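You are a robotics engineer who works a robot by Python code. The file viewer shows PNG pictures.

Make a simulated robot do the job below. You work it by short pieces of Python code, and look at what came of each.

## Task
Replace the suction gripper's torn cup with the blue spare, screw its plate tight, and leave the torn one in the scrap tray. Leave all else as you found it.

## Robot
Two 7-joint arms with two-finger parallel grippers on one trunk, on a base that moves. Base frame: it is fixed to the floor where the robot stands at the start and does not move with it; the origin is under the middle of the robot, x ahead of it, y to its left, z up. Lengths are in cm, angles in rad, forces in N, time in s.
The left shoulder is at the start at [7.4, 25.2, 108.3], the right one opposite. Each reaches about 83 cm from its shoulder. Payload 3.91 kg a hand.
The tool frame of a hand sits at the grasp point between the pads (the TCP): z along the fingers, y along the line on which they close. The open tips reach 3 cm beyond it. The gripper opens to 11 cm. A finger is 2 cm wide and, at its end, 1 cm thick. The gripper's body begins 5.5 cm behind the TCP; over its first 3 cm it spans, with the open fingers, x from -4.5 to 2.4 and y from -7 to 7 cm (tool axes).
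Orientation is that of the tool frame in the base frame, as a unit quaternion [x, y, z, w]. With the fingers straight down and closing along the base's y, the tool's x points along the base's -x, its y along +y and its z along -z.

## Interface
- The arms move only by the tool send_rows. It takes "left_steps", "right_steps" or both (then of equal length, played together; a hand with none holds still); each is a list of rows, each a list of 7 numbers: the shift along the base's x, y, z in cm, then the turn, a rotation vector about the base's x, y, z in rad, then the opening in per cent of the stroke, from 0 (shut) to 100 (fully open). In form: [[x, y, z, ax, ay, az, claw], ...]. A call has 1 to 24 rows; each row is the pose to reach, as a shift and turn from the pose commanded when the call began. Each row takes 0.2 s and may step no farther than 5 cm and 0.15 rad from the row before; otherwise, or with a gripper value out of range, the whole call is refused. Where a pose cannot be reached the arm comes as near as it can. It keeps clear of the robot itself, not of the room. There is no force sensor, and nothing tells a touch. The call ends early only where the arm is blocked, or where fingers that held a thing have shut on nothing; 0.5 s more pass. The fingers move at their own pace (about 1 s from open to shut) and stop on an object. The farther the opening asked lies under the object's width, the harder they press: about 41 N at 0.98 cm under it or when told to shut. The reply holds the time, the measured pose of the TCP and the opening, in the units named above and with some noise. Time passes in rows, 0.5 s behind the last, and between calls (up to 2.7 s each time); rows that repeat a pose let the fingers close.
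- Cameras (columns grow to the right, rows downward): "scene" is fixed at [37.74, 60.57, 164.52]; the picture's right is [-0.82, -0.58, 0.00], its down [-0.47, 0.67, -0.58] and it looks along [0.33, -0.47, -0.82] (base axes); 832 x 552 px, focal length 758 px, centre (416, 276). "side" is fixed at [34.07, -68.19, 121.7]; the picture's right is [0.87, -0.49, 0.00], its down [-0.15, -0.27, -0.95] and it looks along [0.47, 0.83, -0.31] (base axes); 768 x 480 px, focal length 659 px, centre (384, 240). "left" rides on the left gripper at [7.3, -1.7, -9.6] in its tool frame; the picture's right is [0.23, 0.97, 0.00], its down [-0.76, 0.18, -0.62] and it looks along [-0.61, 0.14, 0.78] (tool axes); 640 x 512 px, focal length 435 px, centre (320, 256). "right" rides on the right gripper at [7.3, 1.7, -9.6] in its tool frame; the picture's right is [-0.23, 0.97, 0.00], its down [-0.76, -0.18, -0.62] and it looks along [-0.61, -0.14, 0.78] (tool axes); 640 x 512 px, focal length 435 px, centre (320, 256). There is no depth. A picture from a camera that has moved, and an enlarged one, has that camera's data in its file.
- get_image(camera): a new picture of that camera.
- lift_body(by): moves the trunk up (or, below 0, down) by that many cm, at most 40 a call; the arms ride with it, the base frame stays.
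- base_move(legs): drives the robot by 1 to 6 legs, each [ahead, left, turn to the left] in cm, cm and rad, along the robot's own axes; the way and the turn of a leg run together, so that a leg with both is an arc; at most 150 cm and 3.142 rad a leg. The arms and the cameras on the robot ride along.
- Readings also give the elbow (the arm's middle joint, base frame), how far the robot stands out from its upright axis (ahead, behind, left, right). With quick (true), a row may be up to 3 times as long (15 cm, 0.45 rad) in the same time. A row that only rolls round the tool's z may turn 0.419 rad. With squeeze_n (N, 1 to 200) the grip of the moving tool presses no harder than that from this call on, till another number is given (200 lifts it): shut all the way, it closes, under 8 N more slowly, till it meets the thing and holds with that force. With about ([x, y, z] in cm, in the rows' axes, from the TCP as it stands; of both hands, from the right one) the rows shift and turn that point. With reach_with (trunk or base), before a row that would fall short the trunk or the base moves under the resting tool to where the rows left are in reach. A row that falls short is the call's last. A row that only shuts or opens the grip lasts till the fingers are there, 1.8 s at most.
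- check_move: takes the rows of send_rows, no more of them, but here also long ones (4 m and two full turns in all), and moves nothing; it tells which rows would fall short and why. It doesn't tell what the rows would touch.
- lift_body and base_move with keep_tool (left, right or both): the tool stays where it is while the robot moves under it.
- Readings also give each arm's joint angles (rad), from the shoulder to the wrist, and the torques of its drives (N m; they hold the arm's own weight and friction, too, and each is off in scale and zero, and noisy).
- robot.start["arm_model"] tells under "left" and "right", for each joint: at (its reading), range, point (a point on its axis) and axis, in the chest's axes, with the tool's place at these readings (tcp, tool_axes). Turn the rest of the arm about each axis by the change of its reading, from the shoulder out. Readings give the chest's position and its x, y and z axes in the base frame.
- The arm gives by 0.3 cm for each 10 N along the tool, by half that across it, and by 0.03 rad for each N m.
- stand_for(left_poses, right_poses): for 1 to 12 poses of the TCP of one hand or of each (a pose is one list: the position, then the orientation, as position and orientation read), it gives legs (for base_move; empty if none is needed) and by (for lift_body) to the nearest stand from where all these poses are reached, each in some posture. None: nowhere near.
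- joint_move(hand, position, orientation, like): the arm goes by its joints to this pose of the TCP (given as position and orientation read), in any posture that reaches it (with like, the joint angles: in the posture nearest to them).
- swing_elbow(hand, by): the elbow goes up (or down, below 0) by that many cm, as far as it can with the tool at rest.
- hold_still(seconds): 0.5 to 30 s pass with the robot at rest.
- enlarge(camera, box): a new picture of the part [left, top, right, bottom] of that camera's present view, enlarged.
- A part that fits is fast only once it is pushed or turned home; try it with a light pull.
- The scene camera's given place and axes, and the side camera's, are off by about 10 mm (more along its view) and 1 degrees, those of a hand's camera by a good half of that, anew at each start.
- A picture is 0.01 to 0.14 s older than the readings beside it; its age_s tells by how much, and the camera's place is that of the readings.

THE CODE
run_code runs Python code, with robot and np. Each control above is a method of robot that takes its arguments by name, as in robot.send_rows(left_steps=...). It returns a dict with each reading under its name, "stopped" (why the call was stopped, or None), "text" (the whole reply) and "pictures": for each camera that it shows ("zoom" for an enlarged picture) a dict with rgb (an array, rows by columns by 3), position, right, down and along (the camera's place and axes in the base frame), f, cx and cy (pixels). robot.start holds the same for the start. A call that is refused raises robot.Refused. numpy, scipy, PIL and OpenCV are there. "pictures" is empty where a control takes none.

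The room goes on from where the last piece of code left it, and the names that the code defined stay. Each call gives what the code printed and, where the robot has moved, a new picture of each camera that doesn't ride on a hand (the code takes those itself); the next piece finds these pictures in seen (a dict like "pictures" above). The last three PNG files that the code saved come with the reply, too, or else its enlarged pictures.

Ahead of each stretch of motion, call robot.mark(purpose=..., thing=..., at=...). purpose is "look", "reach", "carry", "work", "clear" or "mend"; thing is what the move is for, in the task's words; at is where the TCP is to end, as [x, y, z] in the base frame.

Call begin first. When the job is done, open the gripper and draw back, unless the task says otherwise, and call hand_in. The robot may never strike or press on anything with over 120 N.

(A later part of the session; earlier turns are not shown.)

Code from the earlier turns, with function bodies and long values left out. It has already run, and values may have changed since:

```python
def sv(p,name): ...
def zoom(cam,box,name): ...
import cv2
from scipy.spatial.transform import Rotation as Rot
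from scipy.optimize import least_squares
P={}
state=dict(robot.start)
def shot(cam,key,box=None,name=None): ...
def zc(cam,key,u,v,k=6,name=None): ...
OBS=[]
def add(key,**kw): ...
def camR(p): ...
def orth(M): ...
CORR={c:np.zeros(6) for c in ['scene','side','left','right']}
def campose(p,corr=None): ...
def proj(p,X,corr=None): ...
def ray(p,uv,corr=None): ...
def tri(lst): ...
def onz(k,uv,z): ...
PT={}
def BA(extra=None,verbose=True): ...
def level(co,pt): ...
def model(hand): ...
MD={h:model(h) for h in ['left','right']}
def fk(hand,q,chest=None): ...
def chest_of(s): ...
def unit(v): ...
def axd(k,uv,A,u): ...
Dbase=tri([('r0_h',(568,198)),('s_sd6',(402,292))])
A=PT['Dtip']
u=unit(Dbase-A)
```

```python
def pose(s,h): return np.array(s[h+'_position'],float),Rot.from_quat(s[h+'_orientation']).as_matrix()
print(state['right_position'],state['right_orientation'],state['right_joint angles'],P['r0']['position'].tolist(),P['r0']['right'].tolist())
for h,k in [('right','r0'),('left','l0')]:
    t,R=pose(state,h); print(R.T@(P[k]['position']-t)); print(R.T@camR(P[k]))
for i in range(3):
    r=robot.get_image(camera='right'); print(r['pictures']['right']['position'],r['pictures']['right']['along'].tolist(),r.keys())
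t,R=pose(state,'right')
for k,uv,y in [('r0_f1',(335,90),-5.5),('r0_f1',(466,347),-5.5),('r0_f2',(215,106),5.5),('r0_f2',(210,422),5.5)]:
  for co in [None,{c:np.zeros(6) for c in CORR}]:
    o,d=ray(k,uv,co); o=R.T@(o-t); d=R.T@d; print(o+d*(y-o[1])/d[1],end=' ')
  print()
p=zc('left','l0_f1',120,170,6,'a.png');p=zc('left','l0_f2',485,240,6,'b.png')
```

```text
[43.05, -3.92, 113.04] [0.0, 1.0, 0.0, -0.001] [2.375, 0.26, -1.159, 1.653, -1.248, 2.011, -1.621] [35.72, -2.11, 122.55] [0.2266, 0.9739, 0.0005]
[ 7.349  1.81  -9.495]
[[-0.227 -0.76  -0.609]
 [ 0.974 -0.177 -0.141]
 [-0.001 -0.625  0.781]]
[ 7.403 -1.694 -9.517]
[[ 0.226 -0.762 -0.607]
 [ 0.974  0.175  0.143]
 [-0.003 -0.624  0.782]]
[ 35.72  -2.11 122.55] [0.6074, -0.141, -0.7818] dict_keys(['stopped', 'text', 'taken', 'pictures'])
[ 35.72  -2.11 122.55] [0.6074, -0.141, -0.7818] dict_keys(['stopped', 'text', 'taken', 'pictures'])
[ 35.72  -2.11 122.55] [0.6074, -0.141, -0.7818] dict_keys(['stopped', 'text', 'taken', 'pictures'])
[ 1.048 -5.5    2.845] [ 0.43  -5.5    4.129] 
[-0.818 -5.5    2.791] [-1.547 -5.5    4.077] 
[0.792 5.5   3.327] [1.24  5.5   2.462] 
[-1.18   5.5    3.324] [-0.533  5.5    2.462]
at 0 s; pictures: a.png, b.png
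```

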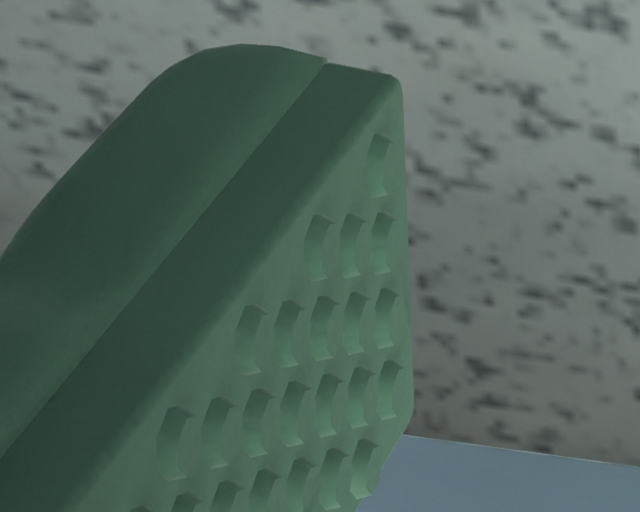

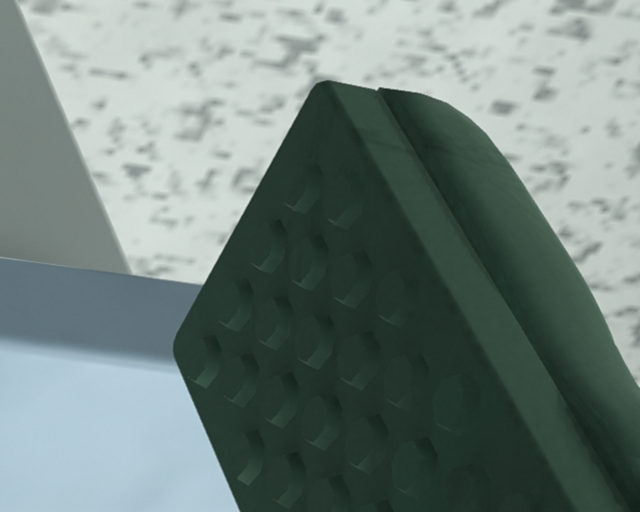

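```python
MOUNT={}
for h,s in [('left',-1),('right',1)]:
    al=unit([-7.3,-1.7*s,9.4]); ri=unit([-1.7*s,7.3,0]); dn=np.cross(al,ri)
    MOUNT[h]=(np.array([7.3,1.7*s,-9.6]),np.array([ri,dn,al]).T)
def tool_from_pic(p):
    if isinstance(p,str): p=P[p]
    mt,mR=MOUNT[p['cam']]; R=orth(camR(p))@mR.T
    return np.array(p['position'])-R@mt,R
print(tool_from_pic('r0'),tool_from_pic('l0'))
FING=[('r0_f1',(336,88),(1,-1)),('r0_f1',(467,347),(-1,-1)),('r0_f2',(215,104),(1,1)),('r0_f2',(209,425),(-1,1)),
      ('l0_f1',(403,78),(1,-1)),('l0_f1',(414,420),(-1,-1)),('l0_f2',(319,78),(1,1)),('l0_f2',(171,349),(-1,1))]
def fing(co,w=0.97):
    r=[]
    for k,uv,(sx,sy) in FING:
        t,R=tool_from_pic(k); r+=list((proj(k,t+R@np.array([sx*w,sy*5.5,3.0]),co)-uv)/6)
    return r
def ex(co,pt): return level(co,pt)+fing(co)
BA(ex); print(np.round(fing(CORR),1))
def down(yaw): return Rot.from_euler('z',yaw).as_matrix()@np.diag([-1.,1,-1])
def pq(p,R): return [float(x) for x in p]+[float(x) for x in Rot.from_matrix(R).as_quat()]
r=robot.stand_for(left_poses=[pq([67,23,106],down(0)),pq([67,28,112],down(0)),pq([65,0,98],down(0))],
   right_poses=[pq([66,-20,83.5],down(-1.57)),pq([67,28,92],down(1.57)),pq([65,6,85],down(0)),pq([77,-14,88],down(0))])
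print(r['text'])
```

```text
(array([ 43.022,  -3.805, 112.951]), array([[-1., -0.,  0.],
       [-0.,  1.,  0.],
       [-0.,  0., -1.]])) (array([ 35.587,  35.538, 106.501]), array([[-1.   , -0.002, -0.   ],
       [-0.002,  1.   ,  0.001],
       [ 0.   ,  0.001, -1.   ]]))
scene [-0.019 -0.001 -0.006  0.183  0.896  0.993] [0.005 0.005 0.004 0.546 0.465 0.475]
side [-0.003  0.01   0.006  0.244 -0.189  0.791] [0.004 0.004 0.005 0.427 0.374 0.572]
left [-0.005  0.005  0.008  0.136 -0.395  0.586] [0.005 0.006 0.003 0.093 0.073 0.041]
right [-0.    -0.007 -0.005 -0.129  0.097 -0.452] [0.005 0.005 0.002 0.083 0.074 0.047]
Bnl [62.07 31.16 81.26] [0.25 0.18 0.29]
Bnr [62.7  19.61 81.25] [0.24 0.16 0.29]
Cfl [68.08 30.12 91.  ] [0.27 0.19 0.25]
Cfr [68.54 21.18 91.  ] [0.27 0.17 0.25]
Cnl [64.67 29.94 90.99] [0.26 0.18 0.25]
Dblk [65.09 -9.51 80.8 ] [0.24 0.2  0.28]
Dhole [ 65.64 -26.84  83.09] [0.25 0.29 0.26]
Dtip [65.07 -7.91 80.59] [0.24 0.2  0.28]
H1 [64.93  2.84 81.64] [0.24 0.16 0.27]
H2 [65.07  0.36 81.64] [0.24 0.17 0.27]
Kfl [67.1   8.71 81.64] [0.25 0.16 0.28]
Kfr [67.63 -1.2  81.64] [0.25 0.17 0.27]
Knl [62.14  8.43 81.64] [0.23 0.15 0.28]
Knr [62.66 -1.45 81.64] [0.23 0.17 0.27]
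SP [64.72  6.09 84.08] [0.24 0.15 0.27]
Sr [66.78 23.36 89.67] [0.26 0.17 0.25]
Tl [64.55  9.78 80.61] [0.24 0.16 0.28]
Tr [65.23 -2.55 80.61] [0.24 0.18 0.28]
big []
[-0.4  0.1  0.4  0.1 -0.1  0.1  0.2 -0.2 -0.1 -0.2  0.3 -0.4  0.   0.2 -0.4  0.4]
legs: [[30.0, 15.0, 0.0]]
by: 10.0
at 0 s; pictures: scene, side
```

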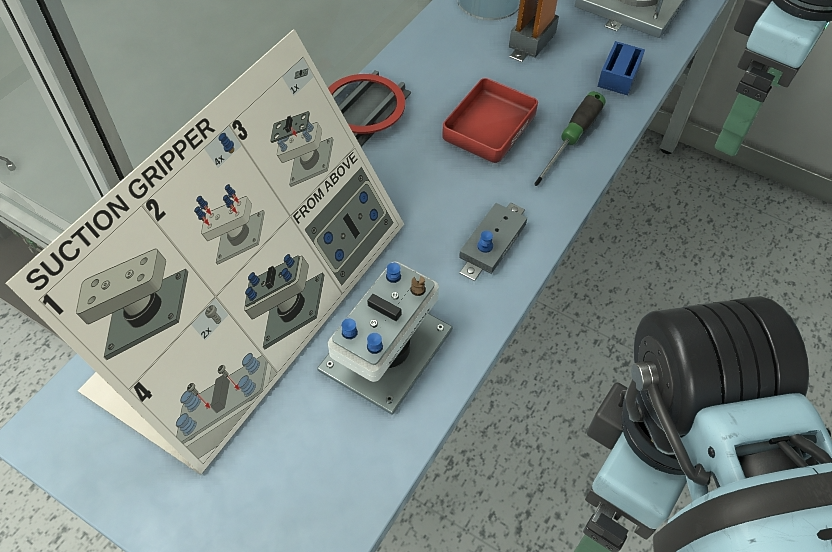

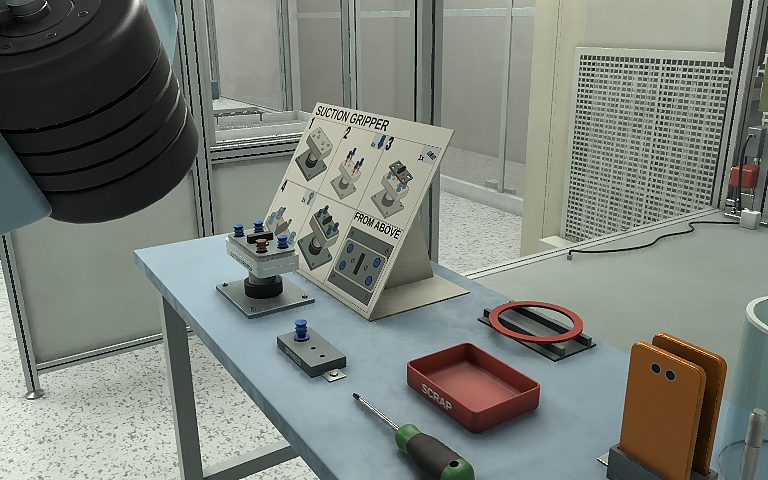

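```python
LOG=[]
def upd(r,show=True):
    global state
    state={k:v for k,v in r.items() if k!='pictures'}; LOG.append(state)
    if show: print(r['text'])
    if r['stopped']: print('STOPPED',r['stopped'])
    return r
robot.mark(purpose='reach',thing='screwdriver',at=[65.4,-19.9,83.3])
r=upd(robot.lift_body(by=11))
for h in MD: print(fk(h,state[h+'_joint angles'],chest_of(state))[2][1])
shot('left','l1',None,'a.png');shot('right','r1',None,'b.png')
print(tool_from_pic('l1')[0],tool_from_pic('r1')[0])
```

```text
time_s: 1.9
left_position: [35.8, 35.49, 117.47]
left_orientation: [-0.001, 1.0, 0.0, -0.002]
left_gripper_width: 11.03
left_joint angles: [0.19, 2.149, 0.394, 2.108, 2.168, -1.45, 0.663]
left_joint torques: [10.66, 9.22, 7.32, -4.1, 0.08, -0.1, 0.0]
left_elbow: [10.08, 52.31, 138.43]
right_position: [43.14, -3.89, 123.69]
right_orientation: [0.001, 1.0, 0.001, -0.002]
right_gripper_width: 11.0
right_joint angles: [2.157, 0.246, -1.185, 1.562, -1.309, 2.007, -1.719]
right_joint torques: [16.39, -0.63, 5.55, -0.86, 0.03, 0.19, 0.26]
right_elbow: [36.19, -30.56, 129.24]
trunk travel left (down, up): [-45.7, 5.8]
robot x, y, heading: [-0.23, 0.15, -0.002]
stands out: [47.9, 28.0, 60.6, 37.8]
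chest position: [2.59, 0.03, 120.76]
chest axes: [[0.9425, -0.0001, -0.3343], [0.0, 1.0, -0.0001], [0.3343, 0.0001, 0.9425]]
[  4.476  25.23  120.089]
[  4.474 -25.17  120.094]
[ 35.636  35.527 117.39 ] [ 43.284  -3.701 123.619]
at 2 s; pictures: scene, side, a.png, b.png
```

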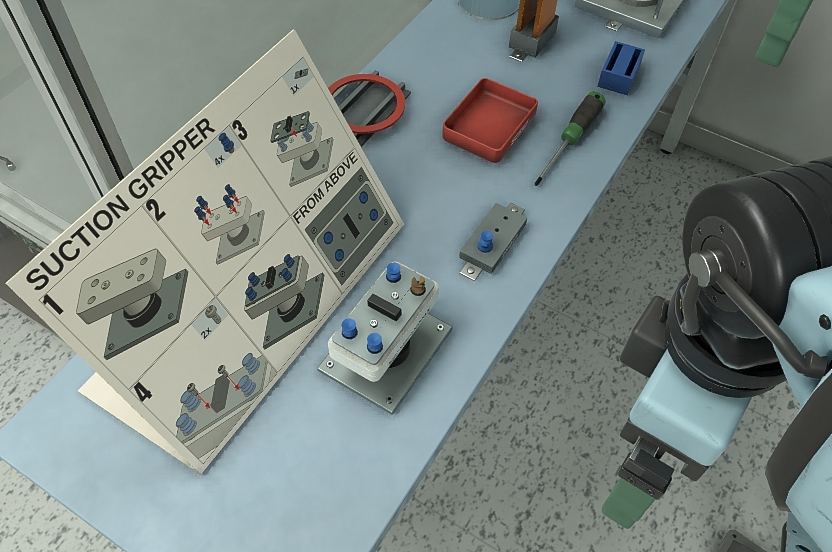

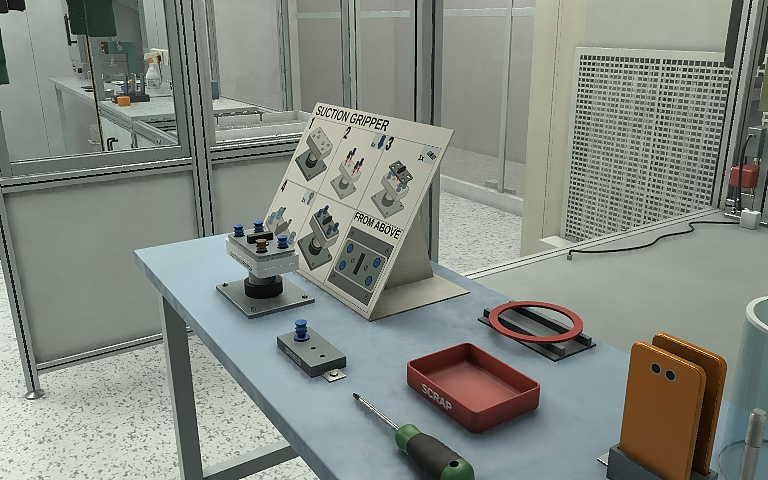

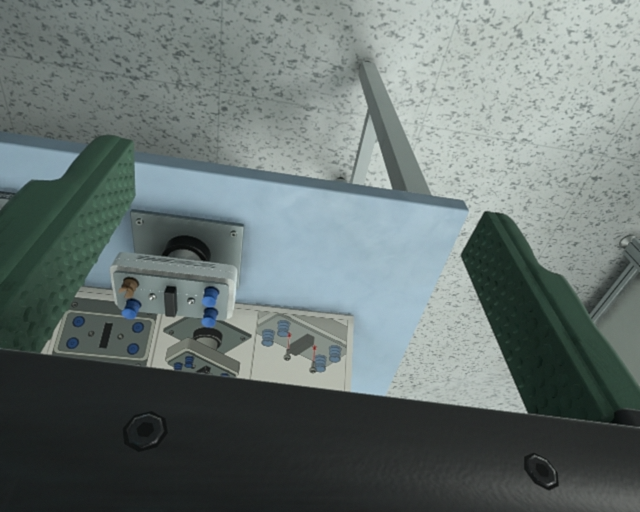

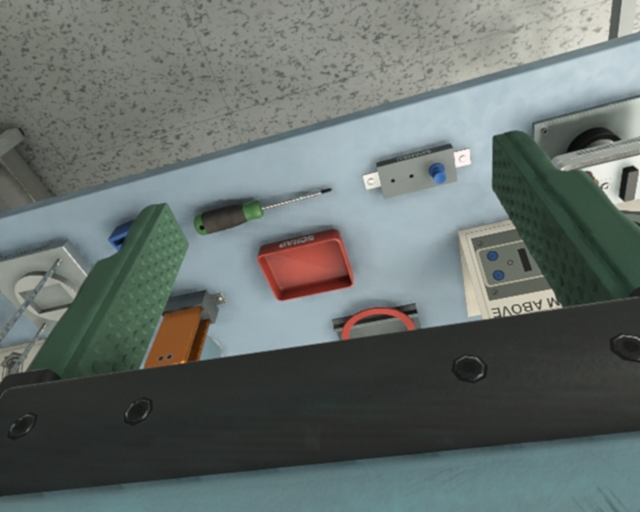

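```python
for h,k in [('left','l1'),('right','r1')]:
    t,R,_=fk(h,state[h+'_joint angles'],chest_of(state)); t1,R1=pose(state,h); t2,R2=tool_from_pic(k)
    print(h,t,t1,t2); print([Rot.from_matrix(x@down(0).T).as_rotvec().round(4).tolist() for x in (R,R1,R2)])
def ik(h,p,R,chest,q0,w=0.02):
    lo,hi=MD[h]['range'].T; q0=np.clip(q0,lo+1e-3,hi-1e-3); mid=(lo+hi)/2
    def f(q):
        t,Rt,_=fk(h,q,chest)
        return np.concatenate([(t-p),30*Rot.from_matrix(Rt@R.T).as_rotvec(),w*(q-q0),0.1*((q-mid)/(hi-mid))**4])
    s=least_squares(f,q0,bounds=(lo,hi)); return s.x,np.linalg.norm(s.fun[:6]),fk(h,s.x,chest)[2][3]
def horiz(phi):
    z=np.array([np.cos(phi),np.sin(phi),0]); x=np.array([0,0,-1.]); return np.array([x,np.cross(z,x),z]).T
for b in [(26,13),(29,14)]:
    cp,cR=chest_of(state); ch=(cp+np.array([b[0],b[1],0]),cR); print(b)
    q=np.array(state['right_joint angles'])
    for p,R in [([65.4,-19.9,83.3],down(-1.55)),([68,4,99],horiz(0.7)),([67,28,92],down(-1.52)),([67,25,92],down(0.05)),([65,6,86],down(-1.52)),([77,-14,88],down(-1))]:
        q,e,el=ik('right',np.array(p),R,ch,q); print('R',p,q.round(2),round(e,2),el.round(0))
    q=np.array(state['left_joint angles'])
    for p,R in [([69,5,104],down(-0.87)),([67,23,106],down(0)),([67,28,111],down(0)),([65,0,98],down(0))]:
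        q,e,el=ik('left',np.array(p),R,ch,q); print('L',p,q.round(2),round(e,2),el.round(0))
zc('left','l1_g',178,268,4,'a.png');zc('right','r1_sp',415,172,5,'b.png');zc('right','r1_sd',262,210,4,'c.png');
```

```text
left [ 35.789  35.586 117.512] [ 35.8   35.49 117.47] [ 35.636  35.527 117.39 ]
[[-0.0008, 0.0032, 0.0029], [0.0, 0.004, 0.002], [0.0012, 0.0044, 0.0008]]
right [ 43.097  -3.798 123.852] [ 43.14  -3.89 123.69] [ 43.284  -3.701 123.619]
[[-0.0004, 0.0028, -0.0007], [0.002, 0.004, -0.002], [0.0003, 0.0043, -0.0033]]
(26, 13)
R [65.4, -19.9, 83.3] [ 1.41  1.14 -1.54  1.99 -1.94  1.28 -0.69] 0.0 [ 45. -41. 112.]
R [68, 4, 99] [ 0.27  0.53 -0.5   2.31 -2.86  0.37 -2.98] 0.0 [ 31. -28.  91.]
R [67, 28, 92] [ 1.73 -0.21 -1.64  1.27 -1.73  1.49 -0.12] 0.0 [ 62.  -2. 114.]
R [67, 25, 92] [ 1.8  -0.12 -1.73  1.4  -1.65  1.41 -1.66] 0.0 [ 63.  -5. 116.]
R [65, 6, 86] [ 1.69  0.44 -1.79  1.91 -1.87  1.35 -0.09] 0.0 [ 61. -24. 113.]
R [77, -14, 88] [ 1.71  0.81 -1.68  1.63 -1.73  1.33 -1.3 ] 0.0 [ 55. -34. 115.]
L [69, 5, 104] [-1.15  2.57  1.55  2.06  1.61 -1.29  0.62] 15.95 [ 60.  54. 122.]
L [67, 23, 106] [-1.1   2.57  1.57  2.01  1.7  -1.58  1.44] 0.7 [ 60.  54. 124.]
L [67, 28, 111] [-0.71  2.48  1.27  2.02  1.95 -1.43  1.27] 0.0 [ 55.  56. 133.]
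L [65, 0, 98] [-1.15  2.57  1.42  2.16  1.53 -1.12  1.59] 20.06 [ 60.  54. 122.]
(29, 14)
R [65.4, -19.9, 83.3] [ 1.35  1.22 -1.51  2.08 -1.98  1.27 -0.67] 0.0 [ 46. -41. 113.]
R [68, 4, 99] [ 0.16  0.56 -0.46  2.39 -2.86  0.35 -3.  ] 0.06 [ 31. -28.  91.]
R [67, 28, 92] [ 1.74 -0.17 -1.66  1.43 -1.73  1.48 -0.01] 0.0 [ 65.  -3. 114.]
R [67, 25, 92] [ 1.82 -0.09 -1.74  1.54 -1.66  1.4  -1.55] 0.0 [ 66.  -5. 116.]
R [65, 6, 86] [ 1.68  0.48 -1.81  2.03 -1.91  1.36 -0.01] 0.0 [ 63. -24. 112.]
R [77, -14, 88] [ 1.7   0.89 -1.67  1.76 -1.76  1.33 -1.25] 0.0 [ 56. -35. 115.]
L [69, 5, 104] [-1.15  2.57  1.56  2.12  1.61 -1.28  0.68] 16.41 [ 63.  55. 122.]
L [67, 23, 106] [-1.08  2.57  1.57  2.11  1.71 -1.56  1.53] 1.07 [ 63.  55. 124.]
L [67, 28, 111] [-0.7   2.48  1.29  2.11  1.96 -1.41  1.37] 0.0 [ 58.  57. 134.]
L [65, 0, 98] [-1.15  2.57  1.42  2.21  1.52 -1.11  1.64] 20.75 [ 63.  55. 122.]
at 2 s; pictures: a.png, b.png, c.png
```

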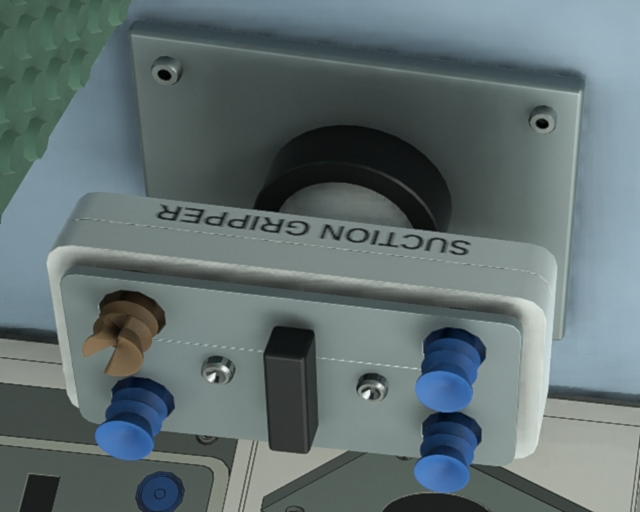

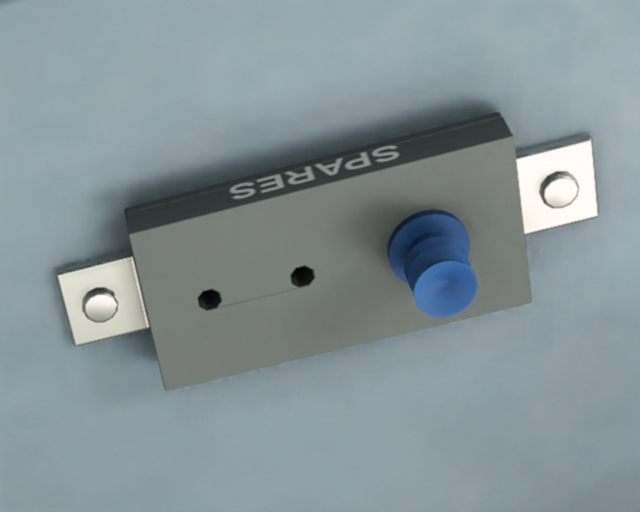

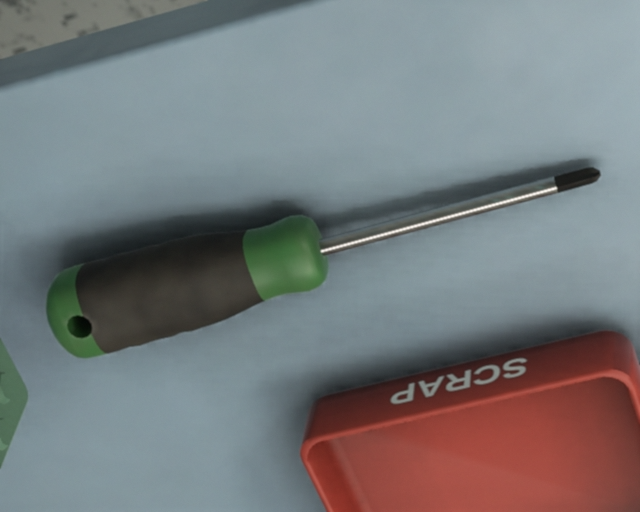

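```python
add('l1_g',Bnr=(164.5,74.5),Bnl=(542,123),Cnl=(444,391.5),Cfl=(442,473.5),Cfr=(124.5,440.5),Sr=(216,374),Sl=(371.5,391))
add('r1_sp',SP=(445,289),H1=(302,276.5),H2=(209,299.5),Tl=(561,190.5),Tr=(99,306.5),Knl=(513,136),Kfl=(532,301),Knr=(130,234),Kfr=(165,390))
add('r1_sd',Dtip=(601,173),Dblk=(556,184),Dhole=(79.5,326.5))
rng=np.random.default_rng(0)
b=(27,13);ch=(cp+np.array([b[0],b[1],0]),cR)
lo,hi=MD['left']['range'].T
for i in range(14):
    q,e,el=ik('left',np.array([67,23,106]),down(0),ch,rng.uniform(lo,hi),w=0.002)
    if e<0.05: print(q.round(2),el.round(0))
```

```text
[ 2.18  0.55 -1.72  2.03  1.78 -1.46  1.45] [ 60.  53. 128.]
[ 2.19  0.55 -1.74  2.03 -1.36  1.45 -1.69] [ 60.  53. 128.]
[ 2.2   0.55 -1.74  2.03 -1.36  1.45 -1.69] [ 60.  53. 128.]
[ 2.18  0.55 -1.72  2.03  1.77 -1.47  1.45] [ 60.  53. 128.]
[ 2.18  0.55 -1.72  2.03  1.77 -1.47  1.45] [ 60.  53. 128.]
at 2 s; pictures: none, as the robot has not moved
```

```python
from scipy.spatial.transform import Slerp
def sim(h,q,poses,ch,n=8):
    p0,R0,_=fk(h,q,ch)
    for p,R in poses:
        p=np.array(p,float); rv=Rot.from_matrix(R@R0.T).as_rotvec()
        for i in range(1,n+1):
            q,e,el=ik(h,p0+(p-p0)*i/n,Rot.from_rotvec(rv*i/n).as_matrix()@R0,ch,q)
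        print(h,p,round(np.linalg.norm(rv),2),q.round(2),round(e,2),el.round(0)); p0,R0=p,R
    return q
qp=sim('right',np.array(state['right_joint angles']),[([65.4,-19.9,83.3],down(-1.55))],ch)
for phi,p in [(-0.3,[70,0,101]),(0,[70,3,101]),(0.3,[70,5,101])]:
    sim('right',qp,[(p,horiz(phi))],ch)
ql=sim('left',np.array([1.9,0.5,-1.5,2.03,1.78,-1.6,1.45]),[([70,20,118],down(-1.57)),([72,3,114],down(-1.57)),([72,3,106],down(-1.57)),([67,23,106],down(-1.57)),([65,0,98],down(-1.57))],ch)
```

```text
right [ 65.4 -19.9  83.3] 1.55 [ 1.43  1.16 -1.57  2.02 -1.95  1.27 -0.66] 0.0 [ 46. -41. 113.]
right [ 70.   0. 101.] 1.92 [ 2.31 -0.23 -2.57  2.25 -2.36  2.01 -0.15] 1.89 [ 62.  -3. 130.]
right [ 70.   3. 101.] 2.08 [ 2.24 -0.06 -2.57  2.31 -2.86  2.01 -0.41] 2.02 [ 64.  -9. 128.]
right [ 70.   5. 101.] 2.26 [ 2.35 -0.21 -2.57  2.38 -2.86  1.94 -0.33] 5.63 [ 62.  -4. 131.]
left [ 70.  20. 118.] 1.49 [ 2.39  0.42 -1.65  1.74  2.02 -1.61 -0.25] 0.0 [ 60.  49. 134.]
left [ 72.   3. 114.] 0.0 [ 2.28 -0.09 -1.65  1.26  1.95 -1.58 -0.23] 0.0 [ 62.  32. 132.]
left [ 72.   3. 106.] 0.0 [ 2.12 -0.08 -1.68  1.34  1.8  -1.5  -0.17] 0.0 [ 64.  33. 127.]
left [ 67.  23. 106.] 0.0 [ 2.18  0.55 -1.72  2.03  1.77 -1.47 -0.12] 0.0 [ 60.  53. 128.]
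left [65.  0. 98.] 0.0 [ 1.94 -0.14 -1.7   1.5   1.61 -1.44  0.07] 0.0 [ 64.  31. 121.]
at 2 s; pictures: none, as the robot has not moved
```

```python
def hov(al,tilt):
    d=np.array([np.cos(tilt)*np.cos(al),np.cos(tilt)*np.sin(al),-np.sin(tilt)])
    z=np.array([-np.sin(tilt)*np.cos(al),-np.sin(tilt)*np.sin(al),-np.cos(tilt)])
    Rr=np.array([d,np.cross(z,d),z]).T
    y=-z; Rl=np.array([np.cross(y,d),y,d]).T
    return Rr,Rl
for al,tilt,p in [(-0.5,0.7,[70,5,102]),(-0.8,0.7,[67,2,101]),(-1.1,0.8,[66,2,101])]:
    Rr,Rl=hov(al,tilt); p=np.array(p,float)
    sim('right',qp,[(p,Rr)],ch)
    pl_=p+Rr@np.array([-5,0,1.9])
    sim('left',np.array([2.2,0.5,-1.65,2.03,1.78,-1.6,0]),[(pl_-9*Rl[:,2],Rl),(pl_,Rl),([67,23,110],down(-1.57))],ch)
    print(Rot.from_matrix(Rl@down(0).T).as_rotvec())
```

```text
right [ 70.   5. 102.] 2.16 [ 1.96  0.49 -1.75  1.51 -0.81  1.48  1.43] 0.0 [ 62. -25. 121.]
left [ 59.529  10.72  109.566] 1.01 [ 2.28  0.21 -1.74  2.51  0.86 -1.48  0.37] 0.0 [ 63.  42. 132.]
left [ 65.57    7.42  103.768] 0.0 [ 2.    0.21 -1.78  2.28  0.63 -1.44  0.15] 0.0 [ 65.  42. 122.]
left [ 67.  23. 110.] 1.0 [ 2.26  0.55 -1.69  2.    1.87 -1.51 -0.14] 0.0 [ 60.  53. 130.]
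[ 0.529 -0.892 -1.917]
right [ 67.   2. 101.] 2.44 [ 1.85  0.73 -1.62  1.8  -0.95  1.32  1.75] 0.0 [ 58. -32. 118.]
left [ 58.687  10.559 108.566] 1.2 [ 2.62  0.21 -2.06  2.51  0.69 -0.91  0.43] 1.2 [ 58.  43. 141.]
left [ 63.483   5.621 102.768] 0.0 [ 1.76  0.3  -1.63  2.3   0.56 -1.31 -0.26] 0.0 [ 64.  45. 115.]
left [ 67.  23. 110.] 1.17 [ 2.26  0.55 -1.69  2.    1.87 -1.51 -0.14] 0.0 [ 60.  53. 130.]
[ 0.413 -1.017 -2.186]
right [ 66.   2. 101.] 2.73 [ 1.73  0.87 -1.53  1.94 -0.99  1.12  1.98] 0.0 [ 55. -36. 116.]
left [ 60.957  11.907 109.719] 1.37 [ 1.89  0.57 -1.42  2.44  1.1  -1.13 -0.7 ] 0.0 [ 61.  54. 120.]
left [ 63.802   6.319 103.263] 0.0 [ 1.68  0.4  -1.47  2.24  0.88 -1.14 -0.76] 0.0 [ 63.  48. 113.]
left [ 67.  23. 110.] 1.32 [ 2.26  0.55 -1.69  2.    1.87 -1.51 -0.14] 0.0 [ 60.  53. 130.]
[ 0.243 -1.013 -2.497]
at 2 s; pictures: none, as the robot has not moved
```

```python
q,e,el=ik('left',np.array([39,18,108.]),down(-1.5),chest_of(state),np.array([1.9,0.7,-1.5,2.03,1.78,-1.6,-0.2]))
print(q,e,el)
def quat(R): return [float(x) for x in Rot.from_matrix(R).as_quat()]
robot.mark(purpose='reach',thing='screwdriver',at=[39,18,108])
r=upd(robot.joint_move(hand='left',position=[39,18,108],orientation=quat(down(-1.5)),like=[float(x) for x in q]))
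if not r['stopped']:
    robot.mark(purpose='reach',thing='screwdriver',at=[65.4,-19.9,83.3])
    r=upd(robot.base_move(legs=[[27,13,0]]))
    shot('left','l2',None,'a.png');shot('right','r2',None,'b.png')
```

```text
[ 2.218  0.802 -1.697  2.144  1.801 -1.537 -0.175] 0.00013577488048193732 [ 28.685  47.089 127.351]
time_s: 7.0
left_position: [39.0, 17.98, 107.91]
left_orientation: [0.681, 0.733, -0.001, 0.001]
left_gripper_width: 11.03
left_joint angles: [2.253, 0.801, -1.723, 2.143, 1.817, -1.522, -0.18]
left_joint torques: [16.07, -0.86, 8.03, -2.01, 0.06, -0.01, -0.06]
left_elbow: [28.6, 47.27, 127.92]
right_position: [43.0, -3.87, 124.01]
right_orientation: [0.0, 1.0, 0.0, 0.0]
right_gripper_width: 11.0
right_joint angles: [2.168, 0.244, -1.18, 1.56, -1.306, 2.012, -1.717]
right_joint torques: [15.71, -1.14, 5.18, -1.19, -0.06, 0.07, 0.19]
right_elbow: [36.35, -30.82, 129.07]
trunk travel left (down, up): [-45.7, 5.8]
robot x, y, heading: [-0.24, 0.15, -0.002]
stands out: [47.8, 28.0, 53.8, 37.7]
chest position: [2.58, -0.09, 120.39]
chest axes: [[0.9409, 0.0, -0.3386], [0.0, 1.0, 0.0], [0.3386, 0.0, 0.9409]]
time_s: 9.7
left_position: [65.81, 31.06, 107.99]
left_orientation: [0.68, 0.733, -0.001, 0.001]
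left_gripper_width: 11.03
left_joint angles: [2.251, 0.803, -1.723, 2.143, 1.817, -1.522, -0.18]
left_joint torques: [16.31, -1.33, 8.27, -2.14, 0.0, 0.09, -0.03]
left_elbow: [55.55, 60.06, 127.59]
right_position: [69.94, 9.09, 123.99]
right_orientation: [0.0, 1.0, 0.0, 0.0]
right_gripper_width: 11.0
right_joint angles: [2.166, 0.244, -1.18, 1.56, -1.307, 2.012, -1.717]
right_joint torques: [16.01, -0.9, 5.19, -0.95, -0.06, 0.07, 0.21]
right_elbow: [63.14, -17.38, 129.22]
trunk travel left (down, up): [-45.5, 5.9]
robot x, y, heading: [26.8, 12.94, 0.003]
stands out: [47.7, 28.0, 53.8, 37.8]
chest position: [29.55, 12.85, 120.63]
chest axes: [[0.9412, 0.0, -0.3378], [0.0, 1.0, 0.0002], [0.3378, -0.0002, 0.9412]]
at 10 s; pictures: scene, side, a.png, b.png
```

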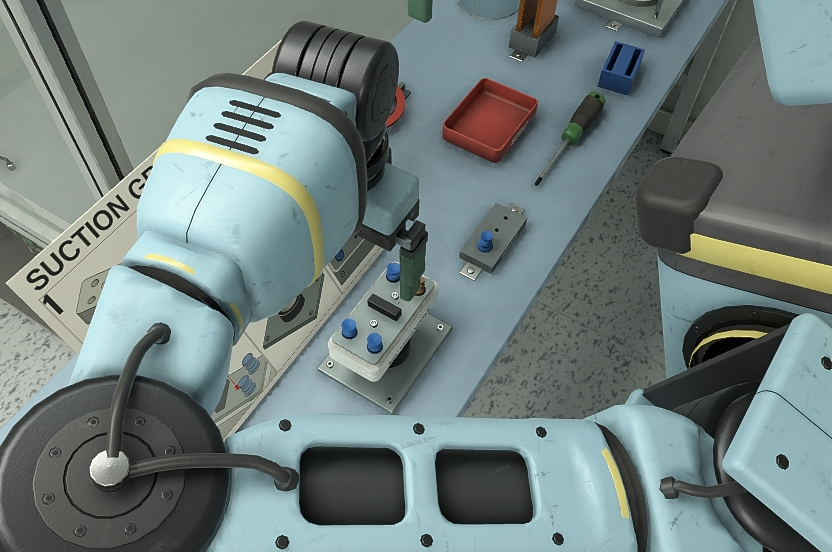

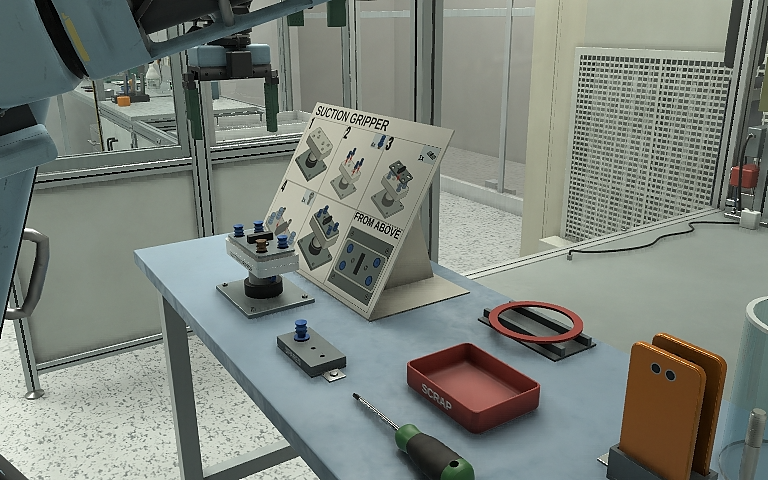

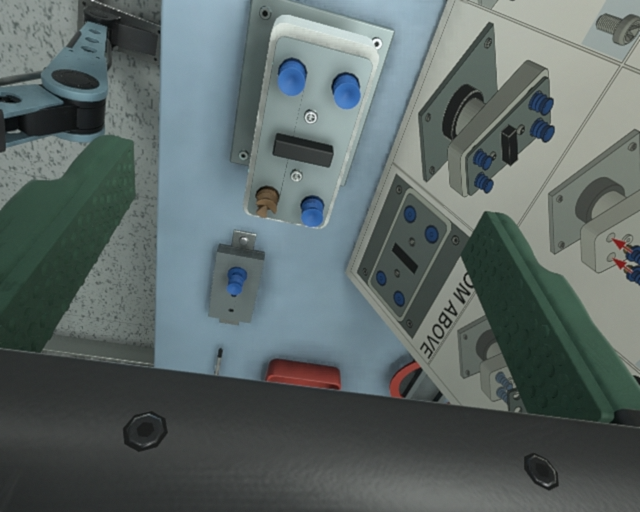

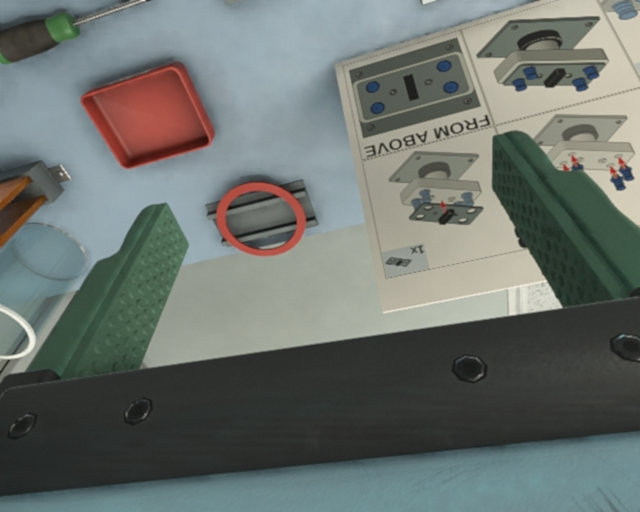

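```python
zc('left','l2_s',304,146,6,'a.png');zc('left','l2_g',310,120,2.2,'b.png');zc('left','l2_sp',240,295,3.5,'c.png');
```

```text
at 10 s; pictures: a.png, b.png, c.png
```

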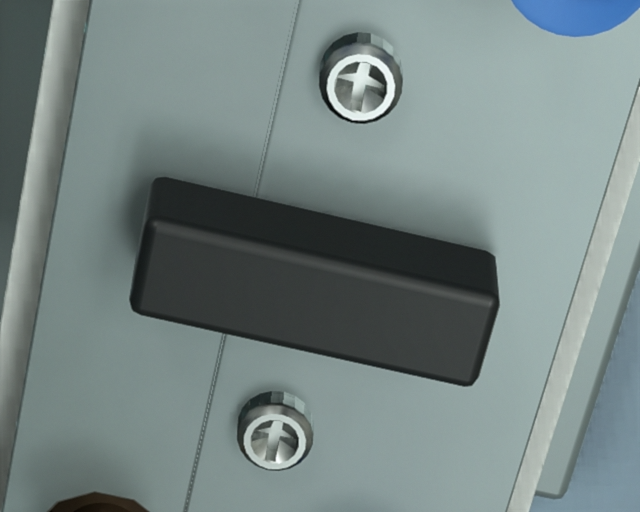

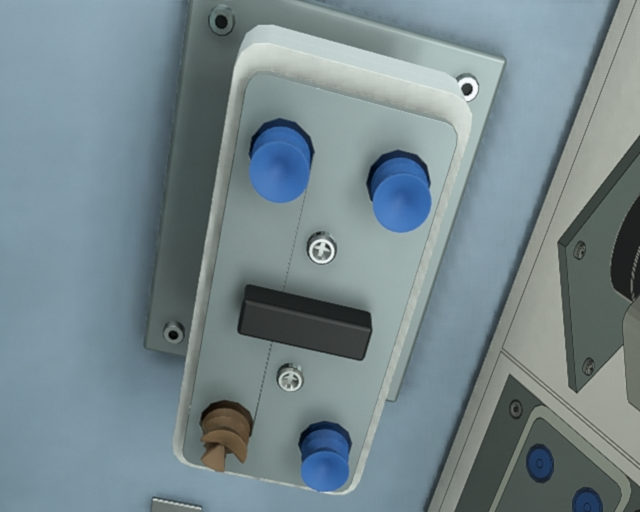

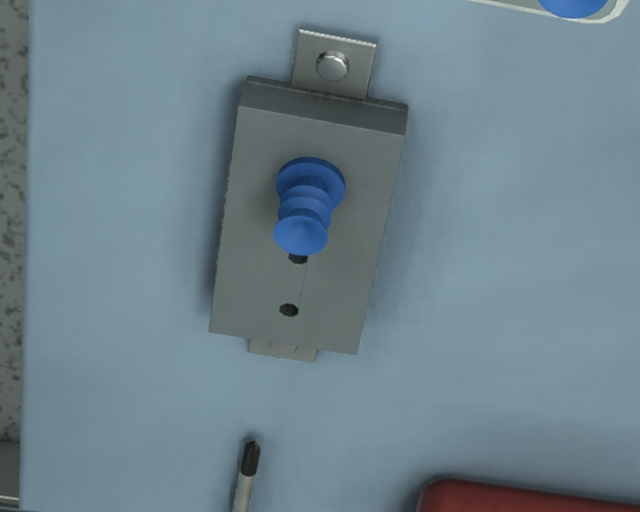

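```python
add('l2_s',Sl=(361.5,86.5),Sr=(274.5,440))
add('l2_g',Bnl=(221,21.5),Bfl=(467.5,89),Bnr=(173,334.5),Cnl=(279,173),Cfl=(402,202.5),Cfr=(324.5,470.5))
add('l2_sp',SP=(301,235.5),H2=(289,310),Tl=(332,68),Knl=(239,106),Kfl=(405,135),Knr=(209,332),Kfr=(357,354),Dtip=(253,440),Dblk=(248,473))
for k,p in P.items():
    if p['cam'] in('left','right'):
        p['st']={'0':robot.start,'1':LOG[0],'2':state}[k[1]]
def fuse(h,st,p=None,show=False):
    L=[fk(h,st[h+'_joint angles'],chest_of(st))[:2],pose(st,h)]
    if p is not None: L.append(tool_from_pic(p))
    t=np.mean([a for a,b in L],0); R=orth(sum(b for a,b in L))
    if show:
        print(h,[((a-t).round(2).tolist(),(1000*Rot.from_matrix(b@R.T).as_rotvec()).round(1).tolist()) for a,b in L])
    return t,R
for k in ['l0','l1','l2','r0','r1','r2']: fuse(P[k]['cam'],P[k]['st'],P[k],True)
```

```text
left [([-0.03, -0.02, -0.0], [0.6, -0.7, -0.5]), ([0.07, -0.01, 0.04], [-1.7, 0.3, 0.5]), ([-0.04, 0.02, -0.04], [1.0, 0.4, 0.0])]
left [([0.05, 0.05, 0.05], [-0.9, -0.7, 1.0]), ([0.06, -0.04, 0.01], [-0.1, 0.1, 0.1]), ([-0.11, -0.01, -0.07], [1.0, 0.5, -1.1])]
left [([0.09, -0.04, 0.07], [0.6, 0.5, -0.2]), ([-0.05, 0.11, -0.06], [-0.5, -0.8, 0.1]), ([-0.04, -0.07, -0.01], [-0.1, 0.3, 0.0])]
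right [([-0.02, -0.04, -0.03], [-0.6, -1.5, -0.8]), ([0.02, -0.04, 0.06], [0.1, 1.8, 0.3]), ([-0.0, 0.08, -0.03], [0.5, -0.4, 0.5])]
right [([-0.08, -0.0, 0.13], [-1.0, -0.9, 1.3]), ([-0.03, -0.09, -0.03], [1.4, 0.3, -0.0]), ([0.11, 0.1, -0.1], [-0.3, 0.6, -1.3])]
right [([0.02, -0.05, 0.07], [0.5, -0.1, 0.5]), ([0.0, 0.01, -0.01], [0.4, 0.3, 1.0]), ([-0.02, 0.03, -0.06], [-0.9, -0.1, -1.5])]
at 10 s; pictures: none, as the robot has not moved
```

```python
SP_={}  # (hand,time)-> fused tool pose
SO={}   # (hand,time)-> offset
def reg(p,st):
    p['st']=st
    if p['cam'] in('left','right'):
        sid=(p['cam'],st['time_s']); p['sid']=sid
        if sid not in SP_: SP_[sid]=fuse(p['cam'],st,p)
for k,p in P.items():
    if p['cam'] in('left','right'): reg(p,p['st'])
_shot=shot
def shot(cam,key,box=None,name=None):
    p=_shot(cam,key,box,name); reg(p,state); return p
def rv2R(v): return cv2.Rodrigues(np.asarray(v,float))[0]
def R2rv(R): return Rot.from_matrix(R).as_rotvec()
def toolpose(sid,so=None):
    t,R=SP_[sid]; o=(so if so is not None else SO).get(sid)
    if o is None: return t,R
    return t+o[3:],rv2R(o[:3])@R
def now(h):
    sid=(h,state['time_s'])
    if sid not in SP_: shot(h,'tmp')
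    return toolpose(sid)
def campose(p,corr=None,so=None):
    c=(corr or CORR)[p['cam']]
    if 'sid' in p:
        t,R=toolpose(p['sid'],so); mt,mR=MOUNT[p['cam']]; t=t+R@mt; R=R@mR
    else:
        if 'R0' not in p: p['R0']=orth(camR(p))
        t,R=np.array(p['position']),p['R0']
    return R@rv2R(c[:3]), t+R@c[3:]
LEVELS=[['Bnr','Bnl','Bfl','Bfr'],['Cnl','Cfl','Cfr'],['H1','H2','Knl','Knr','Kfl','Kfr'],['Tl','Tr'],['Sl','Sr']]
SIG={}  # per point extra sigma in cm
for n in ['Tl','Tr','Dtip','Dblk','Dhole']: SIG[n]=0.04
def BA(verbose=True,only=None):
    # names beginning with L_ / R_ ride on the left / right tool
    cnt={}
    for k,n,uv in OBS: cnt.setdefault(n,set()).add(P[k].get('sid',(P[k]['cam'],P[k]['st']['time_s'] if n[:2] in('L_','R_') else 0)))
    names=sorted(n for n in cnt if len(cnt[n])>1)
    ob=[(k,n,uv) for k,n,uv in OBS if n in names]
    HN={'L_':'left','R_':'right'}
    sids=sorted({P[k]['sid'] for k,n,uv in ob if 'sid' in P[k]}|{(HN[n[:2]],P[k]['st']['time_s']) for k,n,uv in ob if n[:2] in HN})
    cams=list(CORR); o1=24; o2=24+6*len(sids)
    x0=np.concatenate([CORR[c] for c in cams]+[SO.get(s,np.zeros(6)) for s in sids]+[PT[n] if n in PT else tri([(k,uv) for k,n2,uv in ob if n2==n]) for n in names])
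    keys=sorted({k for k,n,uv in ob}|{k for k,_,_ in FING})
    def un(x): return {c:x[6*i:6*i+6] for i,c in enumerate(cams)},{s:x[o1+6*i:o1+6*i+6] for i,s in enumerate(sids)},{n:x[o2+3*i:o2+3+3*i] for i,n in enumerate(names)}
    def f(x):
        co,so,pt=un(x); r=[]; cache={}
        def cp(k):
            p=P[k]; i=p.get('sid',p['cam'])
            if i not in cache: cache[i]=campose(p,co,so)
            return cache[i]
        def res(k,X,uv,scm,spx=1.0):
            p=P[k]; R,t=cp(k); q=(X-t)@R; g=p['f']/q[2]; s=(spx**2+(g*scm)**2)**.5
            return [(p['cx']+g*q[0]-uv[0])/s,(p['cy']+g*q[1]-uv[1])/s]
        for k,n,uv in ob:
            X=pt[n]
            if n[:2] in HN:
                t,R=toolpose((HN[n[:2]],P[k]['st']['time_s']),so); X=t+R@X
            r+=res(k,X,uv,SIG.get(n,0.008))
        for k,uv,(sx,sy) in FING:
            t,R=toolpose(P[k]['sid'],so); r+=res(k,t+R@np.array([sx*.97,sy*5.5,3.0]),uv,0.02)
        for c in cams:
            s=(0.012,0.8) if c in('scene','side') else (0.007,0.4)
            r+=list(co[c][:3]/s[0])+list(co[c][3:]/s[1])
        for s in sids: r+=list(so[s][:3]/0.0007)+list(so[s][3:]/(0.045 if s[1]>8 else 0.1))
        for g in LEVELS:
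            z=np.array([pt[n][2] for n in g if n in pt])
            if len(z): r+=list((z-z.mean())/0.01)
        return np.array(r)
    s=least_squares(f,x0,loss='soft_l1',f_scale=2,x_scale='jac',max_nfev=25)
    co,so,pt=un(s.x); CORR.update(co); PT.update(pt); SO.update(so)
    sd=np.sqrt(np.diag(np.linalg.pinv(s.jac.T@s.jac)))
    r=s.fun
    if verbose:
        for i,c in enumerate(cams): print(c,np.round(co[c],4),np.round(sd[6*i:6*i+6],3))
        for x in sids[-6:]: print(x,(1000*so[x][:3]).round(1),so[x][3:].round(2))
    for i,n in enumerate(names):
        if (only is None and verbose) or (only and n in only): print(n,np.round(pt[n],3),np.round(sd[o2+3*i:o2+3+3*i],2))
    print('rms',np.sqrt(np.mean(r[:2*len(ob)]**2)).round(2),'big',[(k,n,np.round(r[2*i:2*i+2],1).tolist()) for i,(k,n,uv) in enumerate(ob) if np.abs(r[2*i:2*i+2]).max()>2.5])
BA()
```

```text
scene [-0.015  0.005 -0.009 -0.577  1.341  1.281] [0.002 0.003 0.002 0.235 0.205 0.229]
side [-0.003  0.007  0.008  0.624 -0.014  0.943] [0.002 0.002 0.003 0.245 0.246 0.365]
left [-0.002  0.011  0.012  0.036 -0.35   0.596] [0.002 0.002 0.002 0.031 0.027 0.026]
right [ 0.002 -0.007 -0.006 -0.12   0.126 -0.448] [0.002 0.003 0.001 0.05  0.039 0.029]
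('left', 0.0) [-0.1 -0.2  0.1] [ 0.06 -0.02  0.08]
('left', 1.9) [ 0.2  0.3 -0.1] [-0.11 -0.02 -0.14]
('left', 9.7) [-0.1 -0.2 -0.1] [0.01 0.01 0.02]
('right', 0.0) [ 0.1 -0.2  0.1] [0.04 0.04 0.07]
('right', 1.9) [-0.2  0.2 -0.1] [-0.08 -0.1  -0.1 ]
Bfl [70.776 31.691 81.091] [0.08 0.06 0.14]
Bnl [62.18  31.208 81.094] [0.06 0.05 0.14]
Bnr [62.816 19.642 81.089] [0.06 0.06 0.14]
Cfl [68.221 30.241 90.801] [0.06 0.05 0.11]
Cfr [68.707 21.276 90.799] [0.06 0.06 0.11]
Cnl [64.828 30.048 90.8  ] [0.05 0.05 0.11]
Dblk [65.225 -9.594 80.652] [0.09 0.12 0.16]
Dhole [ 65.744 -26.985  83.004] [0.11 0.17 0.16]
Dtip [65.195 -7.984 80.447] [0.09 0.11 0.15]
H1 [65.068  2.811 81.471] [0.07 0.09 0.14]
H2 [65.2    0.315 81.471] [0.07 0.09 0.14]
Kfl [67.216  8.713 81.466] [0.07 0.08 0.14]
Kfr [67.757 -1.232 81.464] [0.08 0.1  0.14]
Knl [62.274  8.428 81.469] [0.06 0.08 0.14]
Knr [62.806 -1.485 81.469] [0.07 0.09 0.14]
SP [64.87   6.083 83.892] [0.07 0.08 0.13]
Sl [66.682 27.838 89.457] [0.06 0.05 0.12]
Sr [66.916 23.451 89.459] [0.06 0.06 0.12]
Tl [64.661  9.79  80.45 ] [0.07 0.08 0.15]
Tr [65.349 -2.603 80.45 ] [0.08 0.1  0.15]
rms 0.47 big [('d_g', 'Sr', [-3.4, 1.9])]
at 10 s; pictures: none, as the robot has not moved
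```

```python
CMD={h:[now(h)[0].copy(),now(h)[1].copy(),100.] for h in ['left','right']}
def dense(h,wps,rnd=0):
    p0,R0,g0=CMD[h]; out=[(p0,R0,g0)]
    for w in wps:
        p=p0 if w[0] is None else np.array(w[0],float); R=R0 if len(w)<2 or w[1] is None else w[1]; g=g0 if len(w)<3 or w[2] is None else w[2]
        rv=R2rv(R@R0.T); n=max(1,int(np.ceil(max(np.linalg.norm(p-p0)/0.1,np.linalg.norm(rv)/0.0033))))
        for i in range(1,n+1): out.append((p0+(p-p0)*i/n,rv2R(rv*i/n)@R0,g0+(g-g0)*i/n))
        p0,R0,g0=p,R,g
    if rnd:
        ps=np.array([o[0] for o in out]); Rs=np.array([o[1] for o in out]); N=len(ps); k=int(rnd/0.1); o2=[]
        for i in range(N):
            j=min(k,i,N-1-i); o2.append((ps[i-j:i+j+1].mean(0),orth(Rs[i-j:i+j+1].mean(0)),out[i][2]))
        out=o2
    return out
def plan(left=None,right=None,v=4.5,w=0.14,rnd=2,nmin=1,hold=0):
    D={h:dense(h,x,rnd) for h,x in [('left',left),('right',right)] if x}
    C={h:np.concatenate([[0],np.cumsum([max(np.linalg.norm(b[0]-a[0])/v,np.linalg.norm(R2rv(b[1]@a[1].T))/w,1e-6) for a,b in zip(d[:-1],d[1:])])]) for h,d in D.items()}
    T=max(c[-1] for c in C.values()); n=max(nmin,int(np.ceil(T)))
    while True:
        sp=np.array([min(1,(i+1)/2.5,(n-i)/2.5) for i in range(n)])
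        if sp.sum()>=T: break
        n+=1
    s=np.cumsum(sp)/sp.sum(); out={}
    for h,d in D.items():
        L=[]
        for x in s:
            c=x*C[h][-1]; i=min(max(np.searchsorted(C[h],c),1),len(d)-1); f=np.clip((c-C[h][i-1])/(C[h][i]-C[h][i-1]),0,1); a,b=d[i-1],d[i]
            L.append((a[0]+(b[0]-a[0])*f,orth(a[1]*(1-f)+b[1]*f),a[2]+(b[2]-a[2])*f))
        L[-1]=d[-1]; out[h]=L+[L[-1]]*hold
    return out
def torows(h,L):
    p0,R0,_=CMD[h]; rows=[]; prev=np.zeros(3)
    for p,R,g in L:
        rv=R2rv(R@R0.T); a=np.linalg.norm(rv)
        if a>1e-6:
            alt=rv*(1-2*np.pi/a)
            if np.linalg.norm(alt-prev)<np.linalg.norm(rv-prev): rv=alt
        prev=rv; rows.append([float(x) for x in list(p-p0)+list(rv)+[np.clip(g,0,100)]])
    return rows
def brief(hs=('left','right')):
    for h in hs:
        t,R=now(h); print(h,'t=%.1f'%state['time_s'],t.round(2),'err',(t-CMD[h][0]).round(2),(1000*R2rv(R@CMD[h][1].T)).round(1),'w',state[h+'_gripper_width'],'q',np.round(state[h+'_joint angles'],2),'tq',state[h+'_joint torques'])
def run(pl,show=True,**kw):
    n=len(next(iter(pl.values()))); k=int(np.ceil(n/24)); m=int(np.ceil(n/k))
    for i in range(0,n,m):
        seg={h:L[i:i+m] for h,L in pl.items()}
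        r=robot.send_rows(**{h+'_steps':torows(h,L) for h,L in seg.items()},**kw); upd(r,False)
        for h,L in seg.items(): CMD[h]=[L[-1][0].copy(),L[-1][1].copy(),L[-1][2]]
        if r['stopped']:
            print(r['text']); break
    if show: brief(list(pl))
    return r
def go(left=None,right=None,v=4.5,w=0.14,rnd=2,nmin=1,hold=0,**kw): return run(plan(left,right,v,w,rnd,nmin,hold),**kw)
def chk(pl):
    n=len(next(iter(pl.values()))); idx=np.unique(np.linspace(0,n-1,min(n,24)).round().astype(int))
    print(n,robot.check_move(**{h+'_steps':torows(h,[L[i] for i in idx]) for h,L in pl.items()})['text'])
Rpick=hov(1.5998,0.06)[0]
pl_=plan(right=[([65.53,-19.9,92],Rpick,55)]); chk(pl_)
robot.mark(purpose='reach',thing='screwdriver',at=[65.53,-19.9,83.3])
r=run(pl_); print(r['text'])
shot('right','r3',None,'a.png');
```

```text
13 every row is in reach
right t=12.8 [ 65.61 -19.97  91.9 ] err [ 0.08 -0.07 -0.1 ] [ 3.3 -1.7 -1.5] w 5.99 q [ 1.88  1.19 -1.83  2.15 -1.78  1.38 -0.61] tq [10.32, -0.83, 5.36, 1.54, -0.16, 0.21, 0.25]
time_s: 12.8
left_position: [65.89, 30.96, 108.0]
left_orientation: [0.68, 0.733, -0.001, 0.001]
left_gripper_width: 11.03
left_joint angles: [2.251, 0.803, -1.723, 2.143, 1.817, -1.522, -0.18]
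left_joint torques: [16.5, -1.37, 8.52, -2.07, 0.06, -0.01, -0.03]
left_elbow: [55.55, 60.06, 127.59]
right_position: [65.53, -19.99, 92.01]
right_orientation: [0.697, 0.716, -0.019, 0.021]
right_gripper_width: 5.99
right_joint angles: [1.883, 1.187, -1.829, 2.147, -1.777, 1.382, -0.609]
right_joint torques: [10.32, -0.83, 5.36, 1.54, -0.16, 0.21, 0.25]
right_elbow: [46.62, -42.03, 118.91]
right joints allow a turn about the tool's z of: [3.491, -2.269]
trunk travel left (down, up): [-45.5, 5.9]
robot x, y, heading: [26.81, 12.95, 0.003]
stands out: [46.1, 28.0, 53.8, 62.1]
chest position: [29.58, 12.98, 120.47]
chest axes: [[0.941, 0.0, -0.3383], [0.0, 1.0, 0.0], [0.3383, 0.0, 0.941]]
at 13 s; pictures: scene, side, a.png
```

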